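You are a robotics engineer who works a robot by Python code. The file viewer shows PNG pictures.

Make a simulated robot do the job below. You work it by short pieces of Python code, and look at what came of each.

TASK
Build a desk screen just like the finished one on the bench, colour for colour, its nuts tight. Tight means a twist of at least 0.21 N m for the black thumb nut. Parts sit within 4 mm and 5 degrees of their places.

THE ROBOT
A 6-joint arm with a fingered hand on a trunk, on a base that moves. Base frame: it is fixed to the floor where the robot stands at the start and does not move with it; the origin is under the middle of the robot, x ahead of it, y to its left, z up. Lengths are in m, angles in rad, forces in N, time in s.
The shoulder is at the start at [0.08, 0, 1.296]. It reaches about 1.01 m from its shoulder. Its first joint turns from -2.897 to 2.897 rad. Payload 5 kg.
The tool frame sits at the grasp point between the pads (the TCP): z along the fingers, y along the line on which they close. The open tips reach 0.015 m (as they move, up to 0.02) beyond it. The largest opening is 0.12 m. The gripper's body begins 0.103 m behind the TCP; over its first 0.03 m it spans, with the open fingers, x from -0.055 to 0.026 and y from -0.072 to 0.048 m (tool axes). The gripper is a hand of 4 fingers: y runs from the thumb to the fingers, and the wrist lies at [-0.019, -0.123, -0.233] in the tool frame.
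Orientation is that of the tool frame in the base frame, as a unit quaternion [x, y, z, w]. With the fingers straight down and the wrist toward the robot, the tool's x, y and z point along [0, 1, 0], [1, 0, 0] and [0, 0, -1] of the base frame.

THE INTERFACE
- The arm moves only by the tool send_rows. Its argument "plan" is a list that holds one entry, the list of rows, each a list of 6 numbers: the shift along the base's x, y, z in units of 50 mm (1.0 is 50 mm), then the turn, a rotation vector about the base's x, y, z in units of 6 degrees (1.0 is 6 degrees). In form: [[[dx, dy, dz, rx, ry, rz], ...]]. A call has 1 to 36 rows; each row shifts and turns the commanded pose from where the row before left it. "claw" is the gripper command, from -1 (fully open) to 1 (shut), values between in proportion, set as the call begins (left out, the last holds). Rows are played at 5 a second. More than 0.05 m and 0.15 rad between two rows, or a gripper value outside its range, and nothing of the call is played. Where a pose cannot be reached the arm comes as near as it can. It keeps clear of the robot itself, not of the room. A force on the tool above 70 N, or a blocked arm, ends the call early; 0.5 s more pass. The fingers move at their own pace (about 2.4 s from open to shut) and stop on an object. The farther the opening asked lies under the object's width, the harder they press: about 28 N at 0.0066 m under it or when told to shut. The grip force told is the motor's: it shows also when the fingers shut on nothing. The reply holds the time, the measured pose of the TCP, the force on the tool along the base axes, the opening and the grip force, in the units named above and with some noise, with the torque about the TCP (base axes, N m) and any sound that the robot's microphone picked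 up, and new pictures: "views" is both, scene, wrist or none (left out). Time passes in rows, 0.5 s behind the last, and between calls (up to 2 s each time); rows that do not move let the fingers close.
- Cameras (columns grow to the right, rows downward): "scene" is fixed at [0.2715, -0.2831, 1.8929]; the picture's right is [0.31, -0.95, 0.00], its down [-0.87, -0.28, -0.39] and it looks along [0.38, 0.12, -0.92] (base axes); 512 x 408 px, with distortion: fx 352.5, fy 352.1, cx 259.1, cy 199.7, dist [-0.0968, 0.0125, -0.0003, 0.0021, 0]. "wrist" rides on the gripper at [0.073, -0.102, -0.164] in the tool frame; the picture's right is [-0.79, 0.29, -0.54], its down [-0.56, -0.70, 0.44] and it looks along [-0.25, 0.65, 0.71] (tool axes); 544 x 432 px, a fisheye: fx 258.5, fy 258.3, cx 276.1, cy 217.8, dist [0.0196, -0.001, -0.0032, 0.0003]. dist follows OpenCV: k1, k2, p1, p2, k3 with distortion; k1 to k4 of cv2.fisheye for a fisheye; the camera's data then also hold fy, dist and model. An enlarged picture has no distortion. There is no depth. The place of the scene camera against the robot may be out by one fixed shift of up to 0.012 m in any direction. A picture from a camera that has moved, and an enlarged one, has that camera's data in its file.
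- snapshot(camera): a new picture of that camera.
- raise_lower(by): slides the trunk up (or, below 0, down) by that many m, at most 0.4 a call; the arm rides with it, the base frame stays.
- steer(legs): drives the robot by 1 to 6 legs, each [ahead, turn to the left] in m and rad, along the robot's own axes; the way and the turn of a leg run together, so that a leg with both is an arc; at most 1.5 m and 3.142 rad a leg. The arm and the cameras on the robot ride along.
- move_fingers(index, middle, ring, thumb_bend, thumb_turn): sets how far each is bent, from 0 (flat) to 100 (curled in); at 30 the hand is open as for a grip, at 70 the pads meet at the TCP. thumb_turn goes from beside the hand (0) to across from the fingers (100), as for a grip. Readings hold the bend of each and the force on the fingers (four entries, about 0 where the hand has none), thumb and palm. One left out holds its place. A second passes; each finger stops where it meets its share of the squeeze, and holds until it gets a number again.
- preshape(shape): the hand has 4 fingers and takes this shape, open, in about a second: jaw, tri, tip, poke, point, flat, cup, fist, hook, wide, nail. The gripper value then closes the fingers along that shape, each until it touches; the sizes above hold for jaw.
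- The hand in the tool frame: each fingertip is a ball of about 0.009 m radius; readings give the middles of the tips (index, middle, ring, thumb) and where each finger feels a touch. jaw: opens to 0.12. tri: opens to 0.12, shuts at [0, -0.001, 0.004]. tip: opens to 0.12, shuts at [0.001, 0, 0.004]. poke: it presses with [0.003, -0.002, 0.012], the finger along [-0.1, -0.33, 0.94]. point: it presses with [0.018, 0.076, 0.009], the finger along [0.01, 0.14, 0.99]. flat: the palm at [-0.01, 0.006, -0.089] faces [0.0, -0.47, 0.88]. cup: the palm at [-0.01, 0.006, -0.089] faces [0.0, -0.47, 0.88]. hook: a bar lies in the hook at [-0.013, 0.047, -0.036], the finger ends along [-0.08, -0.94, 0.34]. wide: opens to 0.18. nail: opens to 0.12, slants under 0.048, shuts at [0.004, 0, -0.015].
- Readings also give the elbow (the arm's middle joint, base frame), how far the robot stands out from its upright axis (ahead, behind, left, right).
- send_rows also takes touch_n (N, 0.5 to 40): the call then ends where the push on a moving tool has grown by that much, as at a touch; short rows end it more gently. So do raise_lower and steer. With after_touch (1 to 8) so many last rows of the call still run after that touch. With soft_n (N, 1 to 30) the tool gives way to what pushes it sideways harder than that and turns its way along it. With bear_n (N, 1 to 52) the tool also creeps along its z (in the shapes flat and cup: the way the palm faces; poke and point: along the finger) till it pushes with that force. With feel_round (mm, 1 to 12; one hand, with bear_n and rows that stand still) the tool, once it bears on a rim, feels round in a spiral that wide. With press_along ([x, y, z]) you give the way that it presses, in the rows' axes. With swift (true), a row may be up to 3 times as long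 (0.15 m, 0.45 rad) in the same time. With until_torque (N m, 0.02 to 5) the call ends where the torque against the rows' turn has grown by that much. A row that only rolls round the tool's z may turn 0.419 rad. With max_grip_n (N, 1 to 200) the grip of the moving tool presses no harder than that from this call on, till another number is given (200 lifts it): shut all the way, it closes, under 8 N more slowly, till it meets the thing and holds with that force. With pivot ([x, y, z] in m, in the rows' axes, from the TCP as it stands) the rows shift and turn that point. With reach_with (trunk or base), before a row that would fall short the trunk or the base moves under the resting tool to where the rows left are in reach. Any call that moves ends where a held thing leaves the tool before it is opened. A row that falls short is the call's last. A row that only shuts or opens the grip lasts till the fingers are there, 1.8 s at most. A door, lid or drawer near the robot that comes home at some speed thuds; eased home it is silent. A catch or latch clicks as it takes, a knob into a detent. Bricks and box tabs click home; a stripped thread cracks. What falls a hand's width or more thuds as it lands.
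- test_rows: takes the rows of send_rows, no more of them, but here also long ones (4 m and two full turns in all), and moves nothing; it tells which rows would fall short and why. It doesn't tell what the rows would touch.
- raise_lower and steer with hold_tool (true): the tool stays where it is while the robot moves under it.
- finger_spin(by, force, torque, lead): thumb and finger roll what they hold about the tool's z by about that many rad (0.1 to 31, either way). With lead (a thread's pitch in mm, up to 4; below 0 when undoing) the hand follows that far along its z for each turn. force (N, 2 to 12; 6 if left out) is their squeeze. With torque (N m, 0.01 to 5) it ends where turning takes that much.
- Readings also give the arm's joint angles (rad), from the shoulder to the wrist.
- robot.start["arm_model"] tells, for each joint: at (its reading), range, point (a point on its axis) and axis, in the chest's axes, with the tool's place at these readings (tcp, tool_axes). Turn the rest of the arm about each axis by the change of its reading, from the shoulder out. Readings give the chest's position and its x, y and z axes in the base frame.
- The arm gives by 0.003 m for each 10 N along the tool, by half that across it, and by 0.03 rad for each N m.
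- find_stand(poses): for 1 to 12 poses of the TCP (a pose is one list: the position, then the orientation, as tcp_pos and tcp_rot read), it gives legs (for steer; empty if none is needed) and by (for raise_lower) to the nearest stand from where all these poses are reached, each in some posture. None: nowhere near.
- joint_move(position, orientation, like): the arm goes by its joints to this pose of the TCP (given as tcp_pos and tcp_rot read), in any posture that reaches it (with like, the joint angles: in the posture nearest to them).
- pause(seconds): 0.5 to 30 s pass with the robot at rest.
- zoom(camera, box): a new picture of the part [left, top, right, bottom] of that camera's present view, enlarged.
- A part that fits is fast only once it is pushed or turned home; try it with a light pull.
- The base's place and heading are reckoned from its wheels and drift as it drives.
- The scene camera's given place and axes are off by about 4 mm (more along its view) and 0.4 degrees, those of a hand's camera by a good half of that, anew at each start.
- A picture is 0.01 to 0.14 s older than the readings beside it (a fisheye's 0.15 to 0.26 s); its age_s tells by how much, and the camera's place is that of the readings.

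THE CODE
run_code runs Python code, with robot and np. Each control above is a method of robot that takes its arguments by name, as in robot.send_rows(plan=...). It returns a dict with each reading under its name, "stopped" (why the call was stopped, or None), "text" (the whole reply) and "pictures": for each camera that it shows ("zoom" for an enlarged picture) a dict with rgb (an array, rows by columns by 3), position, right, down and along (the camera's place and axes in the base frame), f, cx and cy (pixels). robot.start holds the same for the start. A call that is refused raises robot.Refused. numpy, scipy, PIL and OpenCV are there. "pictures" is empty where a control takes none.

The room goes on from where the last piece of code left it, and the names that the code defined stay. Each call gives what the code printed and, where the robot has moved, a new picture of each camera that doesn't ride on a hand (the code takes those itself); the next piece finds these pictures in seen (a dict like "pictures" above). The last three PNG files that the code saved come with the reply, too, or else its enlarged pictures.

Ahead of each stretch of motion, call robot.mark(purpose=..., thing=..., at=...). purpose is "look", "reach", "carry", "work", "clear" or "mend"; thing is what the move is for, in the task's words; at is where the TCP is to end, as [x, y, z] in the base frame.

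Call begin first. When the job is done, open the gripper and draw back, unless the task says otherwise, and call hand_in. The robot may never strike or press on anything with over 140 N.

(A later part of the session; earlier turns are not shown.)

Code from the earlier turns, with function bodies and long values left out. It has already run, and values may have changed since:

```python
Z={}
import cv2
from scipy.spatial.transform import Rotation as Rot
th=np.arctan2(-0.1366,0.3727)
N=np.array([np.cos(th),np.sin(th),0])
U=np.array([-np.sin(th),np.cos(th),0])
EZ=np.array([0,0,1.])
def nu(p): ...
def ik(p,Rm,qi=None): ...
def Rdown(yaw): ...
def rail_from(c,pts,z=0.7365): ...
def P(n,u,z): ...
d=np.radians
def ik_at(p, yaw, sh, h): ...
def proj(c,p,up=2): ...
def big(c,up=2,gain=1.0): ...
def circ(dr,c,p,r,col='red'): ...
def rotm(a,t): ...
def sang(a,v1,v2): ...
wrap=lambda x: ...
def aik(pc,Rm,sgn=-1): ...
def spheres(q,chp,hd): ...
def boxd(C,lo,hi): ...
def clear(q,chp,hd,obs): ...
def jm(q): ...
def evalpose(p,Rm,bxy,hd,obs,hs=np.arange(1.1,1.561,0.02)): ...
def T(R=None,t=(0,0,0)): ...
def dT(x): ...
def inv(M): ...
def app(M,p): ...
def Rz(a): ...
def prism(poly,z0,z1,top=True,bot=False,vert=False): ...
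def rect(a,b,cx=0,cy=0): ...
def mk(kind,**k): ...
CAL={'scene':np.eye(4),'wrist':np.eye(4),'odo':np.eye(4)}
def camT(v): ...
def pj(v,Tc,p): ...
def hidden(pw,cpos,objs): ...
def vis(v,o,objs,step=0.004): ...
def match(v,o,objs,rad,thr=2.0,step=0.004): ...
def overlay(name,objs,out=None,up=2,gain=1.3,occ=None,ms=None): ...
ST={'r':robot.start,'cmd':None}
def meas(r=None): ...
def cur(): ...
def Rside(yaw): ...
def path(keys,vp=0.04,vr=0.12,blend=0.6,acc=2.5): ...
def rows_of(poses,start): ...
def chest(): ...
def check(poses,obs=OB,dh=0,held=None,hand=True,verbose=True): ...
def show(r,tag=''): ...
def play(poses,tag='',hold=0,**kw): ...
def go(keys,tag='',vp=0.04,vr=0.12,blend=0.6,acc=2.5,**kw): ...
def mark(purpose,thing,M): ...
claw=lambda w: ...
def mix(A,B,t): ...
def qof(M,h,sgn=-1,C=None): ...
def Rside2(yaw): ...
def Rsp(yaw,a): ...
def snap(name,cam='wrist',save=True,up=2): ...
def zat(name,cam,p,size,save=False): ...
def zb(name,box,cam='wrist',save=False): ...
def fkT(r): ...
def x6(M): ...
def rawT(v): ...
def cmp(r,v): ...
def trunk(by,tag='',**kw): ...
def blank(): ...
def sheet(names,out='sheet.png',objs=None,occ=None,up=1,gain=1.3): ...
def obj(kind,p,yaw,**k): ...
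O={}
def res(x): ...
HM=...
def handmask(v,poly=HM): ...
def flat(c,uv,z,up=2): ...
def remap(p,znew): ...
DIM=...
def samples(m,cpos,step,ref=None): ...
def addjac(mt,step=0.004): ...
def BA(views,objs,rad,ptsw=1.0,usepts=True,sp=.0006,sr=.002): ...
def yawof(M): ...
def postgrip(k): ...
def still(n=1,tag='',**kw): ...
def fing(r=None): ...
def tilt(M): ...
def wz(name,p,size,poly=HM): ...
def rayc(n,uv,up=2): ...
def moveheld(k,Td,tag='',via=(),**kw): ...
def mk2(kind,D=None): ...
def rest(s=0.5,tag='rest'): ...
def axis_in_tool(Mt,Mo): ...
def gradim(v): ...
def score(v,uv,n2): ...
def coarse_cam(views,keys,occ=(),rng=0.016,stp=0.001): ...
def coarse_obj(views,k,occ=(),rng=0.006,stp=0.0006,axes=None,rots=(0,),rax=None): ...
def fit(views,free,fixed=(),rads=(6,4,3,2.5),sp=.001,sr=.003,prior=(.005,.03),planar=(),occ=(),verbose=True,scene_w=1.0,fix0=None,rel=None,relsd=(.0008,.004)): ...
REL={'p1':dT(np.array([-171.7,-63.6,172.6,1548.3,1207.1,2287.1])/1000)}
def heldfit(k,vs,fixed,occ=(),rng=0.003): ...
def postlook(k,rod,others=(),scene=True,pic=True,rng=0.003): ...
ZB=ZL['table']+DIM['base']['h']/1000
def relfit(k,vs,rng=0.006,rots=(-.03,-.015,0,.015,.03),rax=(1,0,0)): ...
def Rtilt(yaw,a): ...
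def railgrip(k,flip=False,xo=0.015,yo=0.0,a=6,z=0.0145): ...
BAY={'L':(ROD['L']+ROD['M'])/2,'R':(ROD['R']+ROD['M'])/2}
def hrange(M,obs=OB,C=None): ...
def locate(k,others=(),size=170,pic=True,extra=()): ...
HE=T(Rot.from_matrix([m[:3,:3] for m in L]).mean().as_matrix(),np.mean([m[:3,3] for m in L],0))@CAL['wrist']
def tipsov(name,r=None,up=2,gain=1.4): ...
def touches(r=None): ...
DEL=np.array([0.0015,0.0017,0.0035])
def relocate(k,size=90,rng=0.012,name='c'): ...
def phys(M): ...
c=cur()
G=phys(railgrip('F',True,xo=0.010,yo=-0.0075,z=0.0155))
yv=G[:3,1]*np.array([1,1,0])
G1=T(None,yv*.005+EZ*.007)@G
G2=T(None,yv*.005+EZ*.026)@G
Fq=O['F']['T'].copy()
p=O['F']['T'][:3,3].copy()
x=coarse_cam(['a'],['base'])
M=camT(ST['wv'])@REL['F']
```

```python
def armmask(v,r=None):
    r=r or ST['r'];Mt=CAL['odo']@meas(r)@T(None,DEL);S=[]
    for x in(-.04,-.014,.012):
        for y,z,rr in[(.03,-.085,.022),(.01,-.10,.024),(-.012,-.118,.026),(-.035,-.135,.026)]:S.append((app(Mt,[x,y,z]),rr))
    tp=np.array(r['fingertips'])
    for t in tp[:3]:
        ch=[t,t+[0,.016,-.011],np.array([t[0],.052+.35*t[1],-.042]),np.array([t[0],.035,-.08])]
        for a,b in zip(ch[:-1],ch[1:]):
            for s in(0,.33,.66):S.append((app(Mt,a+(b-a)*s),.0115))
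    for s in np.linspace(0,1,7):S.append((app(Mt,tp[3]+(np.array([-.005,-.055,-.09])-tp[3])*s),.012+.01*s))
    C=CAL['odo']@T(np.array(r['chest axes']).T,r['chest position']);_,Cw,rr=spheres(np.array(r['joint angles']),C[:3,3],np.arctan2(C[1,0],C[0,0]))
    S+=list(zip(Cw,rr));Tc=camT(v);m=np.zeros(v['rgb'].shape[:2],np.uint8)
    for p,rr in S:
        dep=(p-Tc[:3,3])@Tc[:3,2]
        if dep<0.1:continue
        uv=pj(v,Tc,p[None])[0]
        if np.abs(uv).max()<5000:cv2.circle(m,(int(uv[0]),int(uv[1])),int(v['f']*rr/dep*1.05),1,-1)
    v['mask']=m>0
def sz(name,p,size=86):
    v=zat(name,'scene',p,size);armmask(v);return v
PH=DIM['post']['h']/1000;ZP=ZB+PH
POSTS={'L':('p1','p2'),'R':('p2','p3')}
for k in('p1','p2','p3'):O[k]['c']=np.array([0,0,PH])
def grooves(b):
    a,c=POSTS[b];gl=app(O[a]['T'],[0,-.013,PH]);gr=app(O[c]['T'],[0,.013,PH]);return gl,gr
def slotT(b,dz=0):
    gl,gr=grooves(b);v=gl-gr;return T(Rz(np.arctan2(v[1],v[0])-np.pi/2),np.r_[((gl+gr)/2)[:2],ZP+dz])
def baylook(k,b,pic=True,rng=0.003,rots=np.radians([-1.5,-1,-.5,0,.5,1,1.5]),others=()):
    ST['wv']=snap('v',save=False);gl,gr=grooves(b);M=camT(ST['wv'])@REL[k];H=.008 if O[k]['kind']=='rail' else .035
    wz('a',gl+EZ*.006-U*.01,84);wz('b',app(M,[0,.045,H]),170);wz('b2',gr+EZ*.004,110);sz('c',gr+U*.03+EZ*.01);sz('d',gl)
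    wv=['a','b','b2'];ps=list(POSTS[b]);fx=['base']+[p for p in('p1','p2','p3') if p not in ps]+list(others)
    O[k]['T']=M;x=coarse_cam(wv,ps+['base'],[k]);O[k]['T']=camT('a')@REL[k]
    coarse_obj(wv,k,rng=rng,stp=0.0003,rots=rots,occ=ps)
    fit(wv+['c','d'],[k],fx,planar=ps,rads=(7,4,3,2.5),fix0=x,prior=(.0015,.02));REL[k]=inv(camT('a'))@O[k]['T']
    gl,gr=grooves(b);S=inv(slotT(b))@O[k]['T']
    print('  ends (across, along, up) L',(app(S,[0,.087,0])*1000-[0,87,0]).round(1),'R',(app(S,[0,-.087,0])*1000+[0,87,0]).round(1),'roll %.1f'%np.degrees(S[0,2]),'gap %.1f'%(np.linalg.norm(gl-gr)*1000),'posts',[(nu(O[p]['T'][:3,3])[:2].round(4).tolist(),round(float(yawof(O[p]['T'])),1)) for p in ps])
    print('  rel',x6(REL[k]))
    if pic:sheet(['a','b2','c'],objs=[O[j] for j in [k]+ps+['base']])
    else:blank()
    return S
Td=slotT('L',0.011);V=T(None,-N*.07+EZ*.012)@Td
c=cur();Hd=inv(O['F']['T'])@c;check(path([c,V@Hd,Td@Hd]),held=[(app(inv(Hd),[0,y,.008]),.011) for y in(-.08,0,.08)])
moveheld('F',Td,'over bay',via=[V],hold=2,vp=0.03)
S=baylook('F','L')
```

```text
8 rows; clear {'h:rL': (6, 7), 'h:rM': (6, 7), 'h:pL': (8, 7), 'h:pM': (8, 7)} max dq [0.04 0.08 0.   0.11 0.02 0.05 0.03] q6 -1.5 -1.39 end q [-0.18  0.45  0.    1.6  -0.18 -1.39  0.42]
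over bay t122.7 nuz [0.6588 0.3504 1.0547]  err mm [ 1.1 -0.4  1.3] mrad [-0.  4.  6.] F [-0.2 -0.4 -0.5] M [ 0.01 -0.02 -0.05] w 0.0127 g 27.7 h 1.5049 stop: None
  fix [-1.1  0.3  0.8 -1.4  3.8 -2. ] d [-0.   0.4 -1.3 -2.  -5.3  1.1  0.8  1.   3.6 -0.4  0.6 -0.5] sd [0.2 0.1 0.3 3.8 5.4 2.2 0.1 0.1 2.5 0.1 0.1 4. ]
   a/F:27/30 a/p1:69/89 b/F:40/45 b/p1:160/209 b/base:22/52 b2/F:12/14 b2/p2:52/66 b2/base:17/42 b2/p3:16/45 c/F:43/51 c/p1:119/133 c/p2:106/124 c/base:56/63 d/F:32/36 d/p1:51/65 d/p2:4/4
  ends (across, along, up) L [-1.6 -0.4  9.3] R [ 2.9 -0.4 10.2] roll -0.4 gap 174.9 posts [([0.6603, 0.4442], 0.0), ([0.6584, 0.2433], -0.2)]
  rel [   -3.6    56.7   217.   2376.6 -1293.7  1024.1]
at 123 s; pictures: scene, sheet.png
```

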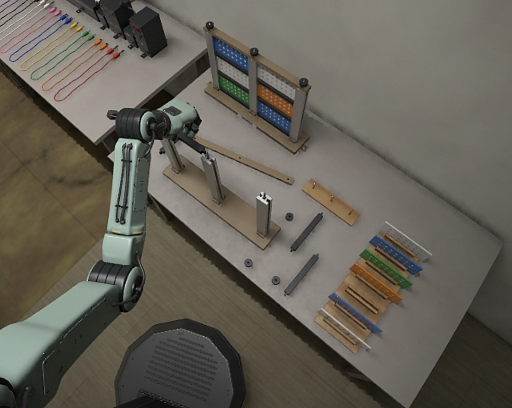

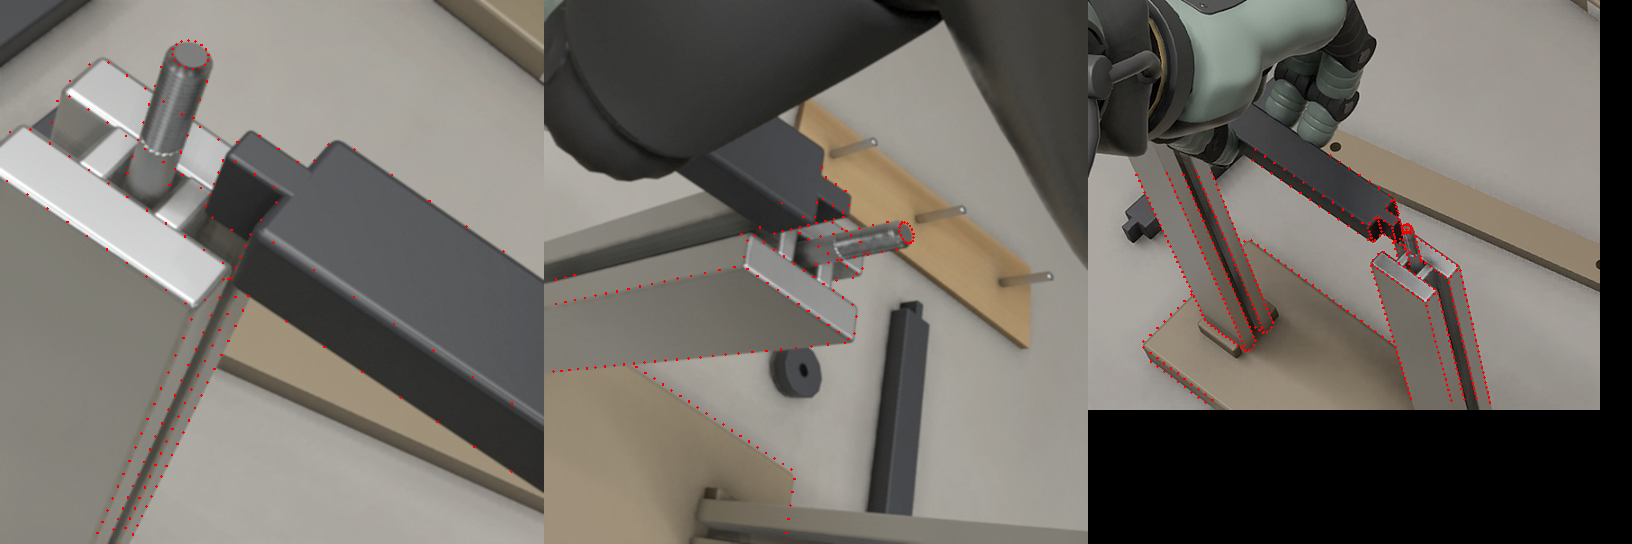

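```python
moveheld('F',slotT('L',0.003),'align',vp=0.005,acc=1,hold=2)
S=baylook('F','L',pic=False)
```

```text
align t123.8 nuz [0.6588 0.3511 1.047 ]  err mm [ 1.4 -0.1  0.3] mrad [2. 4. 2.] F [-0.   0.4  0.1] M [0.02 0.01 0.02] w 0.0127 g 27.7 h 1.5049 stop: None
  fix [-1.7  0.3  1.2 -0.3  5.2 -0.1] d [ 0.2  0.3 -1.5 -0.8 -1.7 -2.6 -0.2 -0.1  1.3 -0.3 -0.1  0.5] sd [0.2 0.1 0.3 4.1 5.3 2.4 0.1 0.1 2.5 0.1 0.1 4.4]
   a/F:29/30 a/p1:65/81 b/F:38/45 b/p1:170/211 b/base:35/48 b2/F:11/14 b2/p2:46/61 b2/base:5/42 b2/p3:18/47 c/F:41/51 c/p1:117/129 c/p2:93/122 c/base:59/63 d/F:32/37 d/p1:50/59 d/p2:1/3
  ends (across, along, up) L [ 0.6 -0.2  3.2] R [ 0.5 -0.2  2.5] roll -0.1 gap 175.0 posts [([0.6601, 0.4442], 0.1), ([0.6581, 0.2432], -0.2)]
  rel [   -3.7    56.8   217.   2377.7 -1292.9  1026.3]
at 124 s; pictures: scene, none.png
```

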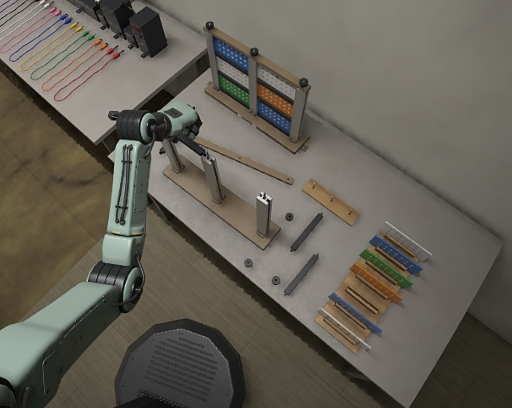

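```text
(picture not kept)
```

```python
r=moveheld('F',slotT('L',-0.022),'enter',via=[slotT('L',0.001)],vp=0.004,blend=0.2,acc=1,touch_n=3);fing()
ST['wv']=snap('v',save=False);gl,gr=grooves('L');wz('a',gl,100);sz('c',gr+U*.06);sheet(['a','c'])
```

```text
enter t125.8 nuz [0.6582 0.3505 1.0227]  err mm [ 1.3 -1.   1. ] mrad [ 5. -0.  4.] F [ 0.6 -0.2 -0.7] M [ 0.02 -0.   -0.02] w 0.0127 g 27.7 h 1.5049 stop: None
   ff [14.9, 7.0, 4.7, 0.1, 26.5, 0.1] bend [65.0, 66.0, 68.0, 65.0, 100.0] tips [[9.1, 16.0, 5.5], [-13.8, 14.4, 4.9], [-35.9, 13.0, -0.3], [-0.2, -16.7, 3.7]] ['touch: [[0.0087, 0.0114, 0.005], [-0.0149, 0.0088, 0.0048], [-0.0352, 0.0058, -0.0002], [0.0001, -0.0099, 0.0032]]']
at 126 s; pictures: scene, sheet.png
```

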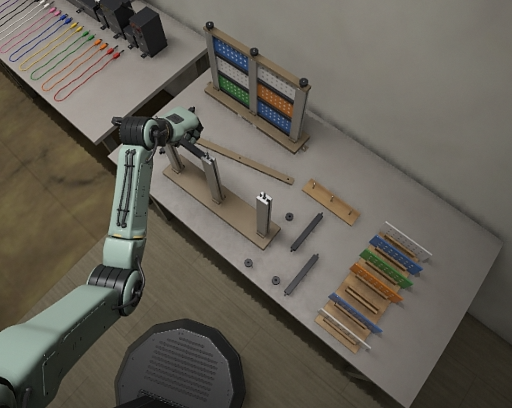

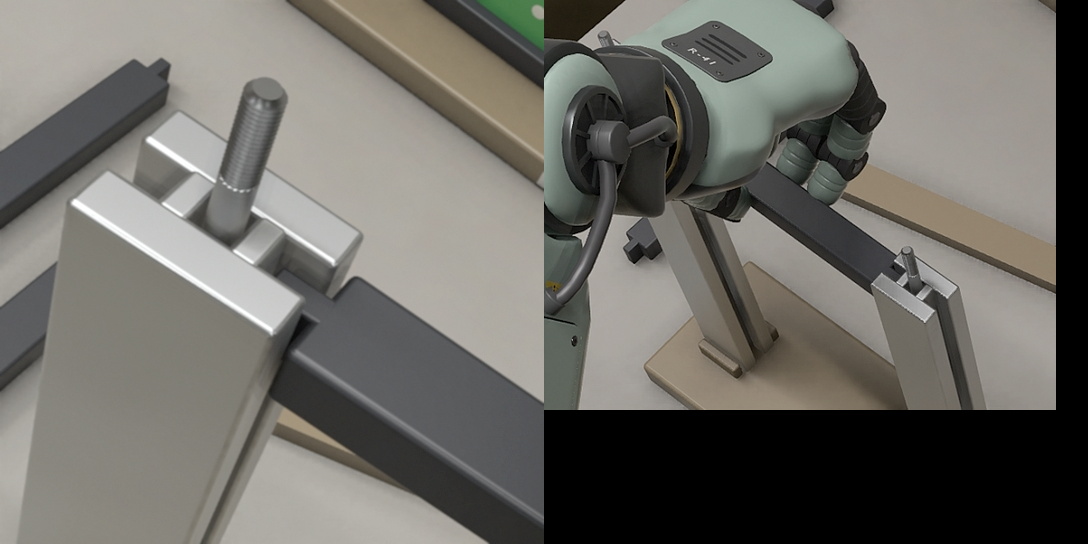

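```python
us=[]
for uv,nn in[((313,62),0.675),((292,100),0.66),((272,120),0.645),((234,160),0.62),((338,105),0.70)]:
    o_,d_=rayc('c',uv,1);p=o_+d_*(nn-o_@N)/(d_@N);us.append(p@U);print(nu(p))
if min(us[:3])>0.2612+0.006:
    r=trunk(-0.256,'slide');fing()
    O['F']['T'][2,3]-=0.256
    if not r['stopped'] and np.linalg.norm(r['wrist_force'])<5:
        r=go([T(None,-EZ*.016)@cur()],'seat',vp=0.004,acc=1,touch_n=4);fing()
    ST['wv']=snap('v',save=False);wz('a',np.r_[gl[:2],ZB]-U*.02,110);sz('c',np.r_[BAY['L'][:2],ZB+.08],100);sheet(['a','c'])
```

```text
[0.675  0.2649 1.1686]
[0.66   0.2661 1.1567]
[0.645  0.2628 1.1619]
[0.62   0.2615 1.1626]
[0.7    0.2887 1.0882]
at 126 s; pictures: none, as the robot has not moved
```

```python
def bayclear(b,M=None):
    M=(CAL['odo']@meas() if M is None else M)@T(None,DEL);g=np.array([[x,y,z] for x in(-.06,.029) for y in np.linspace(-.08,.07,31) for z in(-.155,0)])
    q=app(inv(slotT(b))@M,g);q=q[np.abs(q[:,0])<0.016];return round((0.0822+q[:,1].min())*1000,1),round((0.0822-q[:,1].max())*1000,1)
print(bayclear('L'))
if min(bayclear('L'))>7:
    r=trunk(-0.256,'slide');fing()
    O['F']['T'][2,3]-=0.256
    if not r['stopped'] and np.linalg.norm(r['wrist_force'])<5:
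        r=go([T(None,-EZ*.016)@cur()],'seat',vp=0.004,acc=1,touch_n=4);fing()
    ST['wv']=snap('v',save=False);wz('a',np.r_[gl[:2],ZB]-U*.02,110);sz('c',np.r_[BAY['L'][:2],ZB+.08],100);sheet(['a','c'])
```

```text
(np.float64(12.9), np.float64(43.1))
slide t129.3 nuz [0.6593 0.3521 0.7677]  err mm [2.4 0.6 2. ] mrad [ 7. -2.  4.] F [-0.2  0.3 -1.5] M [ 0.02  0.02 -0.01] w 0.0131 g 28.3 h 1.2559 stop: None
   ff [14.7, 7.6, 4.8, 0.0, 27.0, 0.0] bend [65.0, 66.0, 68.0, 65.0, 100.0] tips [[9.1, 16.0, 5.5], [-13.4, 14.5, 4.5], [-36.1, 13.0, -0.3], [-0.2, -16.7, 3.7]] ['touch: [[0.009, 0.0097, 0.0056], [-0.0128, 0.0079, 0.0039], [-0.0349, 0.0063, -0.0003], [0.0002, -0.0114, 0.0035]]']
seat t131.0 nuz [0.6575 0.3518 0.7568]  F [ 0.2 -0.3  0.6] M [ 0.02 -0.02 -0.01] w 0.0132 g 27.6 h 1.2559 stop: stopped in row 5: the force on the tool changed by as much as was asked; the commanded pose now lies on the row's line, as far along as the tool got
   ff [15.1, 7.9, 4.6, 0.0, 27.5, 0.1] bend [65.0, 67.0, 68.0, 65.0, 100.0] tips [[9.1, 16.0, 5.5], [-13.4, 14.5, 4.5], [-36.1, 13.0, -0.3], [-0.2, -16.7, 3.7]] ['touch: [[0.0093, 0.0098, 0.0055], [-0.0138, 0.0079, 0.0035], [-0.0352, 0.0057, 0.0002], [0.0001, -0.0108, 0.0028]]']
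at 131 s; pictures: scene, sheet.png
```

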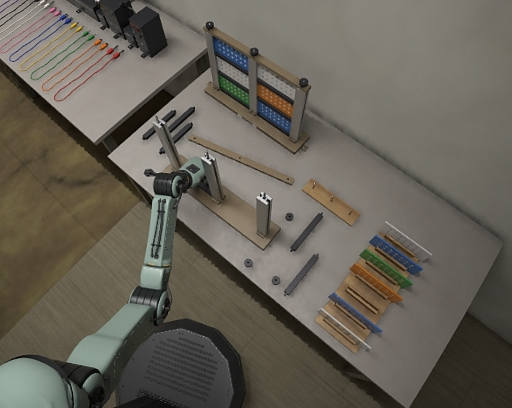

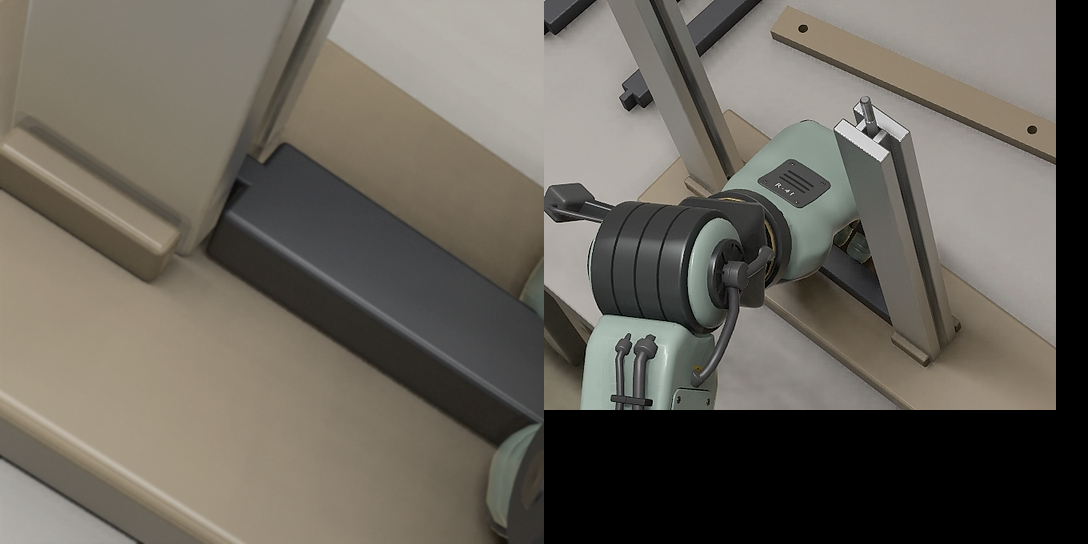

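```python
O['F']['T']=slotT('L',-PH)
PT_=DIM['panel']['h']/1000
def panelgrip(k,xo=0.014,depth=0.016):
    M=O[k]['T'];yw=np.arctan2(M[1,0],M[0,0]);R=Rdown(yw)
    return phys(T(R,np.r_[M[:2,3],M[2,3]+PT_-depth+0.005]+R[:,0]*xo))
for k in('g','o','b1','b2','w1','w2'):O[k]['c']=np.array([0,0,.06])
c=cur();G=panelgrip('g');pre=T(None,EZ*.045)@G
keys=[T(None,EZ*.04)@c,T(c[:3,:3],P(.55,.352,.83)),T(Rdown(th),P(.525,.25,.86)),T(G[:3,:3],P(.53,-.10,.88)),T(G[:3,:3],P(.72,-.31,.875)),pre]
pp=path([c]+keys,blend=0.45);Q=check(pp)
tr=robot.test_rows(plan=[rows_of(pp,c)])['text'];print(tr[:160])
for i in range(8):print(nu(pp[i][:3,3]),end=' ')
```

```text
27 rows; clear {'h:table': (32, 0), 'h:rack': (24, 26), 'rM': (39, 0), 'h:rM': (39, 1), 'h:rR': (57, 12), 'h:pL': (51, 2), 'pM': (21, 0), 'h:pM': (23, 1), 'h:pR': (47, 12), 'h:base': (17, 0)} max dq [0.12 0.1  0.   0.24 0.07 0.13 0.07] q6 -1.87 -1.14 end q [ 0.93  1.01  0.    0.69  0.35 -1.14 -0.6 ]
every row is in reach
fingertips at the last pose, as now bent (base frame): [[0.644, -0.593, 0.835], [0.634, -0.613, 0.836], [0.624, -0.633, 0.84], [0.61, -0.5
[0.6572 0.3518 0.7665] [0.6514 0.3518 0.7907] [0.618  0.3518 0.8089] [0.581  0.3517 0.8205] [0.5491 0.338  0.8333] [0.5379 0.3027 0.8445] [0.5294 0.2663 0.8548] [0.5256 0.2284 0.861 ]
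at 131 s; pictures: scene
```

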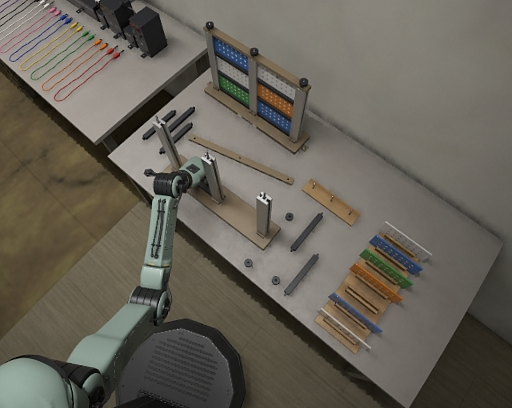

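```python
mark('clear','first rail',keys[1]);still(1,'open',claw=claw(0.033))
mark('reach','green panel',G);r=play(pp,'to g',hold=1)
def panellook(k,others=()):
    ST['wv']=snap('v',save=False);M=O[k]['T'].copy()
    wz('a',app(M,[0,.055,.06]),150);sz('c',app(M,[0,-.03,.06]),90)
    x=coarse_cam(['a'],[k]+list(others));fit(['a','c'],[k],list(others),fix0=x,prior=(.001,.01))
    Mt=camT('a')@inv(HE)@T(None,DEL);print('  moved',x6(inv(M)@O[k]['T']),'top middle in tool',(app(inv(Mt)@O[k]['T'],[0,0,PT_])*1000).round(1))
    sheet(['a','c'],objs=[O[j] for j in[k]+list(others)])
panellook('g',['o','b1'])
print(qof(G,1.256),qof(G,1.211))
```

```text
open t132.3 nuz [0.6576 0.3519 0.7565]  F [-0.   0.1  0.2] M [ 0.01 -0.01  0.02] w 0.0344 g 0.1 h 1.2559 stop: None
to g t138.3 nuz [ 0.7914 -0.3428  0.842 ]  err mm [-0.2  0.4  0.6] mrad [ 0.  7. -3.] F [ 0.2 -0.2 -0.2] M [-0.    0.04 -0.05] w 0.0338 g 0.0 h 1.2559 stop: None
  fix [ 1.3  1.8  2.8 -3.5  0.5 -2.4] d [ 0.   0.1  0.1 -3.8 -0.  -1.4] sd [0.4 0.2 0.9 4.1 3.7 3.5]
   a/g:39/49 a/o:32/45 a/b1:38/53 c/g:6/7
  moved [ 0.  -0.1  0.1 -3.8 -0.  -1.4] top middle in tool [-10.8  -0.8  32.1]
[ 0.9269  1.0227  0.      0.522   0.3756 -1.0039 -0.6553] [ 0.9269  1.0046  0.      0.6915  0.3466 -1.1456 -0.5946]
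at 138 s; pictures: scene, sheet.png
```

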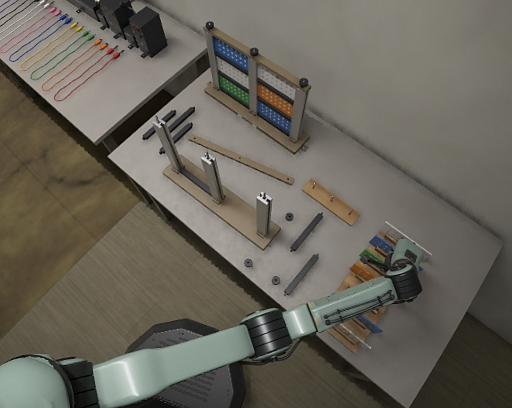

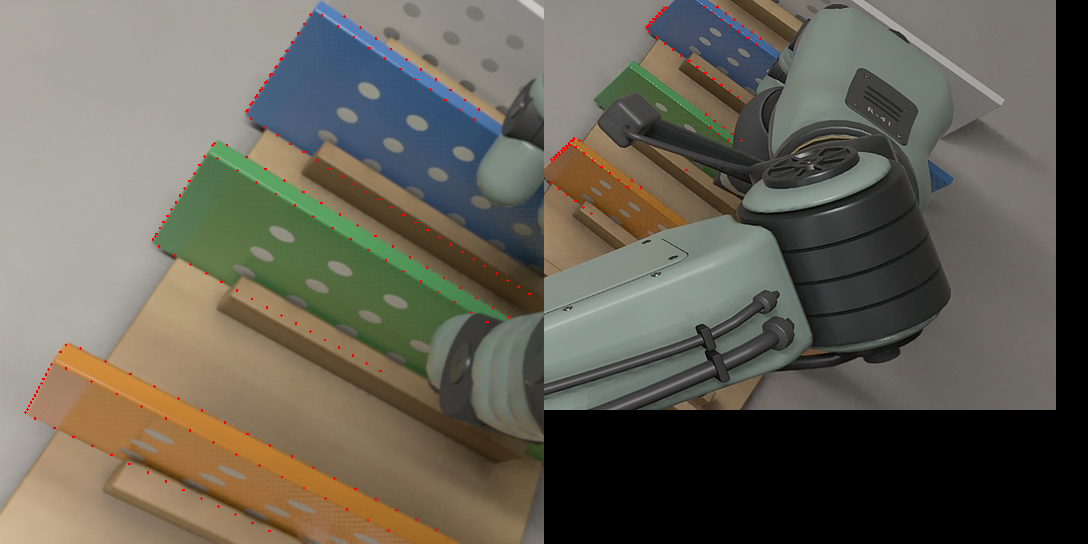

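```python
def pick_panel(k,dz):
    r=go([T(None,-EZ*dz)@cur()],'down',vp=0.01,acc=1,touch_n=3)
    if r['stopped']:fing();return False
    ST['wv']=snap('v',save=False);M=O[k]['T'].copy();wz('a',app(M,[0,.055,.06]),150)
    x=coarse_cam(['a'],[k],rng=0.02);x=fit(['a'],[],[k],fix0=x)
    Mt=camT('a')@inv(HE)@T(None,DEL);t=app(inv(Mt)@O[k]['T'],[0,0,PT_])*1000;print('  top middle in tool',t.round(1))
    mt=match(Z['a'],O[k],[O[k]],2.5)
    if abs(t[1])>5 or len(mt['pl'])<0.6*mt['tot']:sheet(['a'],objs=[O[k]]);return False
    REL[k]=inv(camT('a'))@O[k]['T']
    r=still(3,'grip',claw=1.0);fing();return r['gripper_width']>=0 and max(r['finger forces'])>8
ok=pick_panel('g',0.043);print(ok)
ST['wv']=snap('v',save=False);wz('a',app(O['g']['T'],[0,.055,.06]),150);sheet(['a'],objs=[O['g']])
```

```text
down t140.6 nuz [ 0.7919 -0.3444  0.7979]  err mm [ 0.3 -1.2 -0.5] mrad [-3.  7. -3.] F [-0.1 -0.4 -0.5] M [-0.02  0.05 -0.01] w 0.0338 g 0.0 h 1.2559 stop: None
  fix [ 1.4  0.7  1.3  0.7  4.2 -0.4] d [] sd []
   a/g:34/43
  top middle in tool [-10.9  -1.9 -10.2]
grip t142.8 nuz [ 0.7923 -0.3445  0.7984]  err mm [ 0.7 -1.3 -0. ] mrad [ 1.  2. -0.] F [ 1.  -0.5  0.3] M [ 0.08 -0.05  0.03] w 0.0001 g 27.9 h 1.2559 stop: None
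   ff [18.5, 4.3, 3.4, 0.1, 24.9, 0.1] bend [70.0, 71.0, 71.0, 69.0, 100.0] tips [[7.0, 6.1, 5.2], [-14.0, 7.8, 3.0], [-35.7, 6.3, 0.5], [0.5, -12.1, 3.2]] ['touch: [[0.0068, 0.0004, 0.0062], [-0.0136, 0.0001, 0.0038], [-0.036, -0.0002, -0.0002], [-0.0005, -0.0049, 0.0034]]']
True
at 143 s; pictures: scene, sheet.png
```

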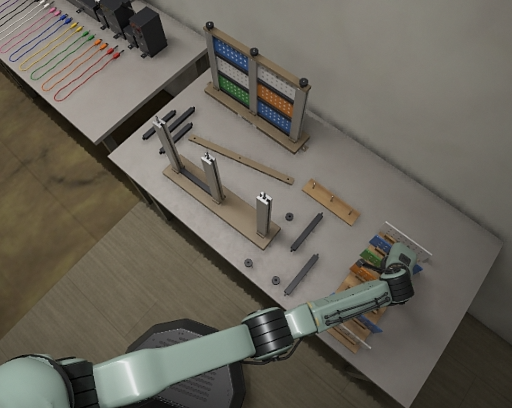

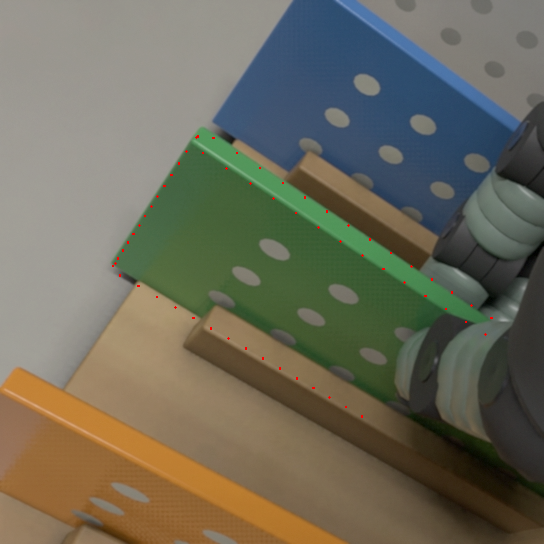

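```python
def heldrel(k,rots=np.radians(np.arange(-9,2.1,.75)),rng=0.005):
    ST['wv']=snap('v',save=False);M=camT(ST['wv'])@REL[k];H=.008 if O[k]['kind']=='rail' else .04
    wz('a',app(M,[0,.05,H]),150);wz('b',app(M,[0,-.05,H/2]),130);sz('c',app(M,[0,-.03,H]),110)
    O[k]['T']=M;coarse_obj(['a','b'],k,rng=rng,stp=0.0005,rots=rots)
    fit(['a','b','c'],[k],[],rads=(10,6,4,2.5),prior=(.002,.04));REL[k]=inv(camT('a'))@O[k]['T']
    Mt=camT('a')@inv(HE)@T(None,DEL);A=inv(Mt)@O[k]['T']
    print(' ',nu(O[k]['T'][:3,3]),'yaw',yawof(O[k]['T']).round(1),'tilt',tilt(O[k]['T']),'in tool',(app(A,O[k]['c'])*1000).round(1),x6(REL[k]))
    sheet(['a','b','c'],objs=[O[k]])
mark('carry','green panel',np.r_[BAY['L'][:2],0.83])
r=trunk(0.295,'up');fing()
heldrel('g')
```

```text
up t147.3 nuz [ 0.7931 -0.3446  1.0911]  err mm [ 1.5 -1.4 -2.3] mrad [-3.  7. -3.] F [ 0.4 -0.1 -1.4] M [ 0.03 -0.01 -0.01] w 0.0001 g 28.1 h 1.5473 stop: None
   ff [18.7, 3.7, 3.2, 0.0, 25.5, 0.0] bend [70.0, 71.0, 71.0, 68.0, 100.0] tips [[7.1, 7.0, 5.2], [-14.0, 7.1, 4.7], [-36.5, 4.1, -0.2], [1.4, -11.3, 2.9]] ['touch: [[0.0076, 0.0007, 0.0045], [-0.013, 0.0008, 0.0029], [-0.0347, -0.0022, -0.0012], [0.0004, -0.0034, 0.0035]]']
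  fix [ 0.1  0.  -0.3 -0.2  0.1 -0.1] d [  0.6   0.   -0.9  -3.  -10.4  -7.2] sd [1.3 1.  1.7 4.9 6.6 4.4]
   a/g:31/43 b/g:9/20
  [ 0.7953 -0.3543  1.017 ] yaw -7.0 tilt [-0.43  0.15] in tool [-10.8  -1.   10.1] [  -33.3    80.1   259.1  2468.3 -1297.7  1092.9]
at 147 s; pictures: scene, sheet.png
```

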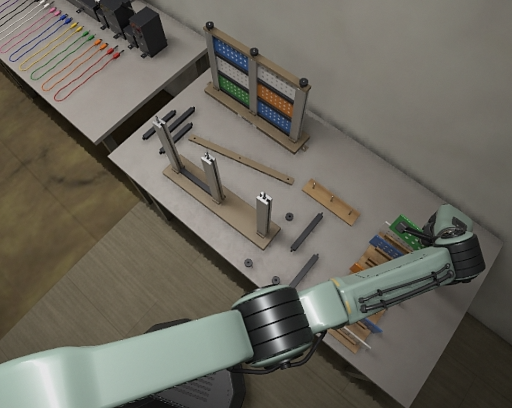

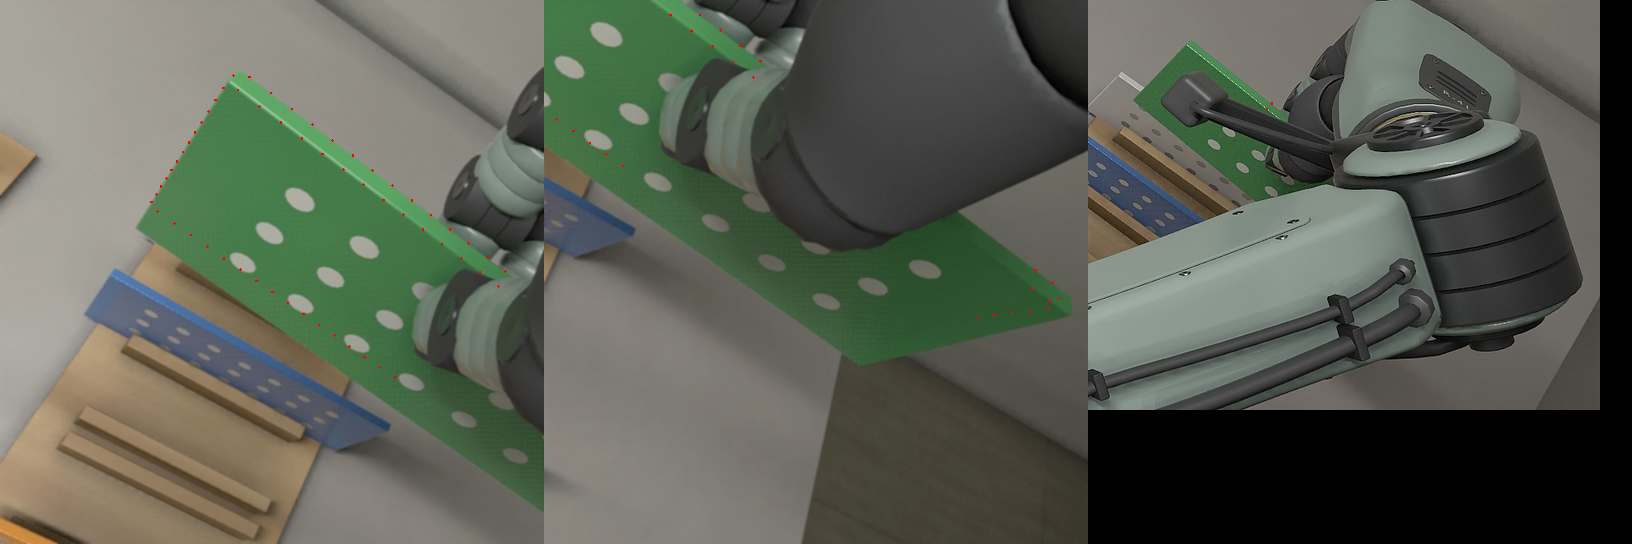

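```python
M=O['b1']['T']
for uv in[(403,234),(535,331),(672,430),(387,247),(651,442),(371,262),(631,453)]:
    o_,d_=rayc('rackFar',uv);o_=app(inv(M),o_);d_=M[:3,:3].T@d_;print(((o_+d_*(-.0024-o_[0])/d_[0])*1000).round(1),end=' ')
_samples=samples
def samples(m,cpos,step,ref=None):
    a,b=_samples(m,cpos,step,ref)
    if 'D' in m:
        t=np.arange(6)*np.pi/3+.3;Dd=m['D']
        a=np.vstack([a]+[np.c_[x+0*t,y+r*np.cos(t),z+r*np.sin(t)] for x,y,z,r in Dd]);b=np.vstack([b]+[np.c_[0*t,-np.sin(t),np.cos(t)]]*len(Dd))
    return a,b
```

```text
[-2.4 60.  59.6] [-2.4 -0.1 58.8] [ -2.4 -60.4  59.1] [-2.4 60.3 40.6] [ -2.4 -60.6  38.6] [-2.4 60.  19.3] [ -2.4 -60.6  18.7]
at 147 s; pictures: none, as the robot has not moved
```

```python
PM=mk2('panel');PM['D']=np.array([[-2.4,y,z,4.0] for y in np.arange(-60,61,20)*1.003 for z in(19.4,39.4,59.4)])/1000
for k in('g','o','b1','b2','w1','w2'):O[k]['m']=PM;O[k]['c']=np.array([0,0,.064])
def coarse_panel(views,k,rolls,yaws,pitches=(0,),rng=0.004,stp=0.0007,occ=()):
    o=O[k];T0=o['T'].copy();c=T(None,o['c']);best=(-1,None);g=np.arange(-rng,rng+1e-9,stp);A,B=[x.ravel() for x in np.meshgrid(g,g)]
    m=app(T0,o['c'])-camT(views[0])[:3,3];m/=np.linalg.norm(m);a=np.cross(m,EZ);a/=np.linalg.norm(a);sh=A[:,None]*a+B[:,None]*np.cross(m,a)
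    V=[(Z[n],camT(n),*vis(Z[n],o,[o]+[O[j] for j in occ])) for n in views]
    for ro in rolls:
      for ya in yaws:
        for pi_ in pitches:
            M=T0@c@T(Rot.from_rotvec([pi_,ro,ya]).as_matrix())@inv(c);sc=0*A
            for v,Tc,pl,uv,t2 in V:
                if not len(pl):continue
                qq=(app(M,pl)[None]+sh[:,None,:]-Tc[:3,3])@Tc[:3,:3]
                sc=sc+score(v,np.stack([v['f']*qq[...,0]/qq[...,2]+v['cx'],v['f']*qq[...,1]/qq[...,2]+v['cy']],-1),np.c_[-t2[:,1],t2[:,0]])
            if sc.max()>best[0]:best=(sc.max(),T(None,sh[sc.argmax()])@M)
    o['T']=best[1]
def heldrel(k,new=True,rolls=np.radians(np.arange(-20,20.1,1.5)),yaws=np.radians(np.arange(-9,2.1,1.))):
    if new:
        ST['wv']=snap('v',save=False);M=camT(ST['wv'])@REL[k];H=.008 if O[k]['kind']=='rail' else .04
        wz('a',app(M,[0,.05,H]),150);wz('b',app(M,[0,-.05,H/2]),130);sz('c',app(M,[0,-.03,H]),110);O[k]['T']=M
    coarse_panel(['a','b'],k,rolls,yaws)
    fit(['a','b','c'],[k],[],rads=(8,5,4,2.5),prior=(.002,.04));REL[k]=inv(camT('a'))@O[k]['T']
    Mt=camT('a')@inv(HE)@T(None,DEL);A=inv(Mt)@O[k]['T']
    print(' ',nu(O[k]['T'][:3,3]),'yaw',yawof(O[k]['T']).round(1),'tilt',tilt(O[k]['T']),'in tool',(app(A,O[k]['c'])*1000).round(1),x6(REL[k]))
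    sheet(['a','b','c'],objs=[O[k]])
heldrel('g',new=False,yaws=np.radians(np.arange(-4,5.1,1.)))
```

```text
fix [-0.2  0.   0.6  0.2 -0.6  0.2] d [ -1.4   0.8   2.  -12.1 -19.2  -9.4] sd [0.7 0.7 0.8 3.7 3.2 3.4]
   a/g:93/102 b/g:47/58 c/g:2/5
  [ 0.786  -0.354   1.0189] yaw -7.5 tilt [5.5  0.12] in tool [-10.9  -4.2   3.7] [  -34.4    86.    250.9  2371.9 -1259.   1188.2]
at 147 s; pictures: sheet.png
```

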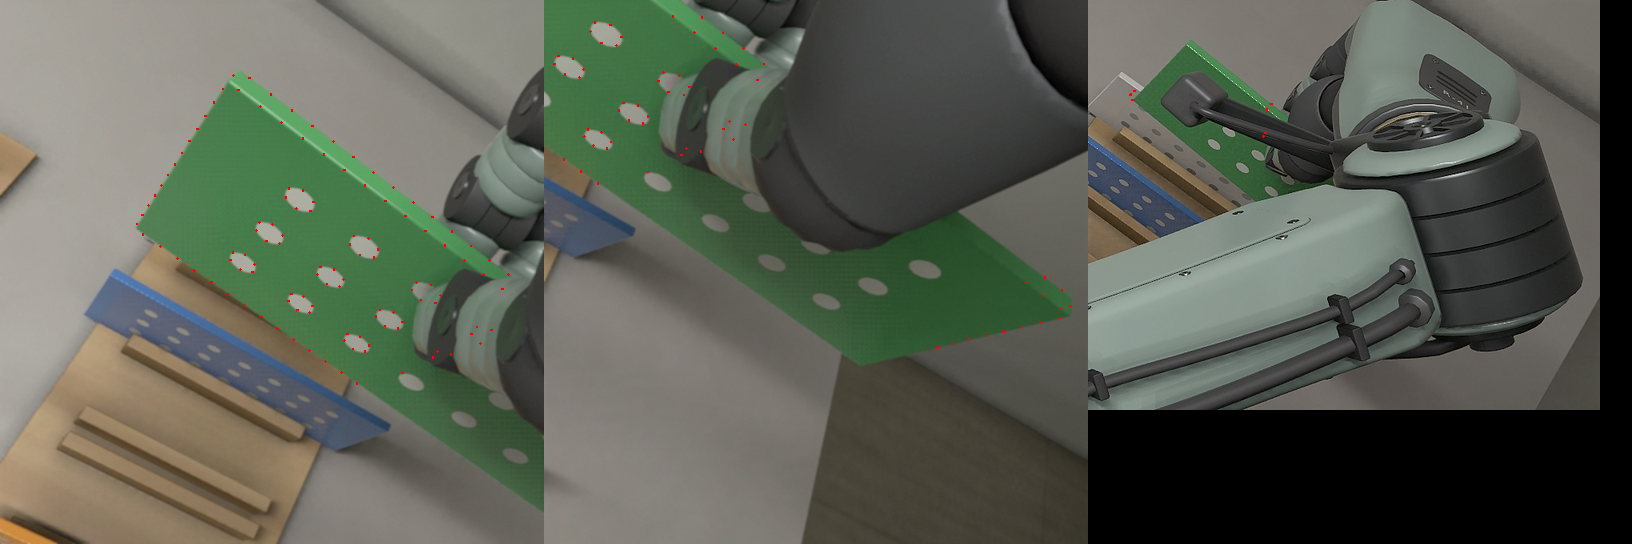

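```python
def carry(k,b,via,dz=0.012,vp=0.04,run=True):
    Td=slotT(b,dz);c=cur();Hd=inv(O[k]['T'])@c;Vs=[T(None,v)@Td for v in via]
    H=[.008] if O[k]['kind']=='rail' else [.003,.04]
    pp=path([c]+[V@Hd for V in Vs]+[Td@Hd],vp=vp)
    check(pp,held=[(app(inv(Hd),[0,y,h]),.008 if len(H)==1 else .003) for y in(-.085,-.04,0,.04,.085) for h in H])
    tr=robot.test_rows(plan=[rows_of(pp,c)])['text']
    if not tr.startswith('every'):print(tr);return False
    if run:moveheld(k,Td,'over bay',via=Vs,hold=2,vp=vp)
    return True
carry('g','L',[P(.085,-.30,.025),P(.06,-.0,.015)])
snap('v')
```

```text
22 rows; clear {'h:rL': (8, 21), 'h:rM': (10, 21), 'h:pL': (12, 21), 'h:pM': (12, 21)} max dq [0.07 0.09 0.   0.19 0.05 0.07 0.06] q6 -1.42 -1.06 end q [-0.24  0.45  0.    1.63 -0.34 -1.42  0.45]
over bay t152.2 nuz [0.6571 0.3538 1.1092]  err mm [ 0.8 -0.3 -2.1] mrad [-2. -2.  1.] F [-0.2 -0.5 -0.6] M [ 0.02  0.01 -0.01] w 0.0001 g 27.4 h 1.5469 stop: None
at 152 s; pictures: scene, v.png
```

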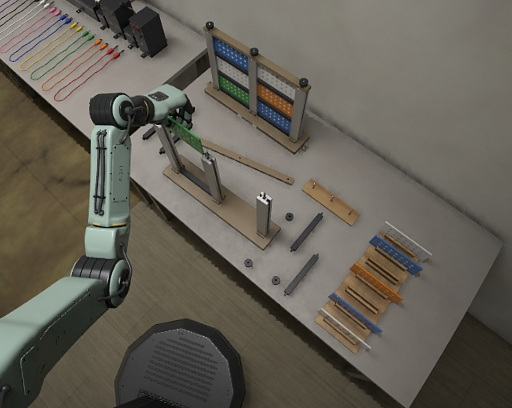

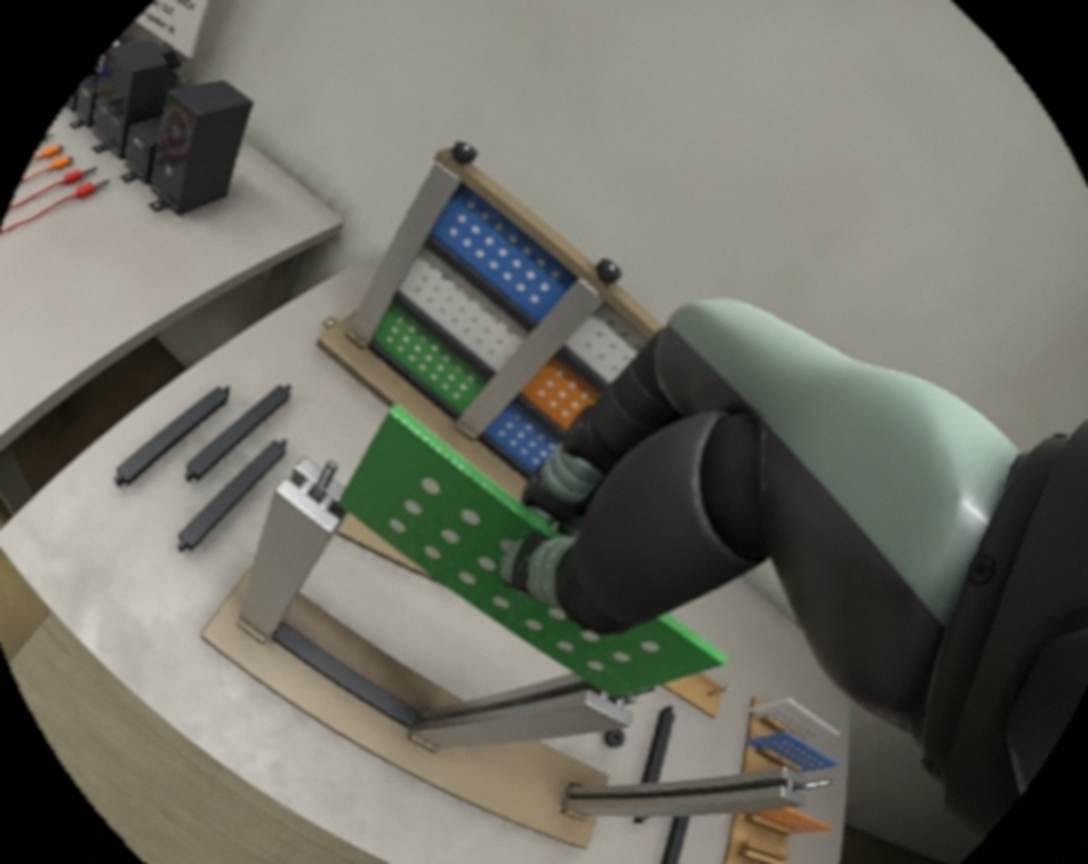

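```python
HM_SHUT=[(515,495),(545,450),(580,405),(620,360),(660,315),(700,290),(755,293),(805,320),(875,355),(955,375),(1020,440),(1090,410),(1090,870),(955,850),(900,735),(835,705),(785,635),(762,575),(650,632),(610,645),(575,640),(545,612),(505,595),(493,560),(505,535),(535,528)]
def wz(name,p,size,poly=None):
    w=ST['r']['gripper_width']
    v=zat(name,'wrist',p,size);handmask(v,poly or (HM_SHUT if w<0.016 else HM));return v
def baylook(k,b,pic=True,rng=0.002,others=()):
    ST['wv']=snap('v',save=False);gl,gr=grooves(b);M=camT(ST['wv'])@REL[k];pan=O[k]['kind']=='panel';H=.035 if pan else .008
    wz('a',gl+EZ*.006-U*.01,84);wz('b',app(M,[0,.045,H]),170);wz('b2',gr+EZ*(.02 if pan else .004),110);sz('c',gr+U*.03+EZ*.01);sz('d',gl)
    wv=['a','b','b2'];ps=list(POSTS[b]);fx=['base']+[p for p in('p1','p2','p3') if p not in ps]+list(others)
    O[k]['T']=M;x=coarse_cam(wv,ps+['base'],[k]);O[k]['T']=camT('a')@REL[k]
    coarse_panel(wv,k,np.radians(np.arange(-3,3.1,.75)) if pan else [0],np.radians(np.arange(-2,2.1,.5)),rng=rng,stp=0.0004,occ=ps)
    fit(wv+['c','d'],[k],fx,planar=ps,rads=(7,4,3,2.5),fix0=x,prior=(.0015,.02),verbose=pic);REL[k]=inv(camT('a'))@O[k]['T']
    gl,gr=grooves(b);S=inv(slotT(b))@O[k]['T']
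    print('  ends (across, along, up) L',(app(S,[0,.087,0])*1000-[0,87,0]).round(1),'R',(app(S,[0,-.087,0])*1000+[0,87,0]).round(1),'roll %.1f'%np.degrees(S[0,2]),'gap %.1f'%(np.linalg.norm(gl-gr)*1000),'posts',[(nu(O[p]['T'][:3,3])[:2].round(4).tolist(),round(float(yawof(O[p]['T'])),1)) for p in ps])
    print('  rel',x6(REL[k]))
    if pic:sheet(['a','b2','c'],objs=[O[j] for j in [k]+ps+['base']])
    else:blank()
    return S
S=baylook('g','L')
```

```text
fix [-0.9  1.4  0.9 -0.6  5.3  0.9] d [-0.3 -0.2 -1.2 -5.4  1.1 -5.4  0.1  0.1  1.1  0.  -0.1  0.6] sd [0.1 0.1 0.2 2.1 1.4 1.4 0.1 0.1 2.5 0.1 0.1 3.5]
   a/g:25/41 a/p1:63/137 a/base:11/31 b/g:102/117 b/p1:113/198 b/p2:82/109 b/base:18/56 b2/g:40/65 b2/p2:76/100 b2/p3:57/93 c/g:97/127 c/p1:152/180 c/p2:104/127 c/base:56/64 d/g:92/123 d/p1:91/109 d/p2:3/3
  ends (across, along, up) L [-1.1 -0.8 11.5] R [-4.5 -0.8 13.4] roll 0.4 gap 175.2 posts [([0.6602, 0.4443], 0.2), ([0.6582, 0.2431], -0.2)]
  rel [  -34.2    87.4   249.6  2359.6 -1228.4  1194.2]
at 152 s; pictures: sheet.png
```

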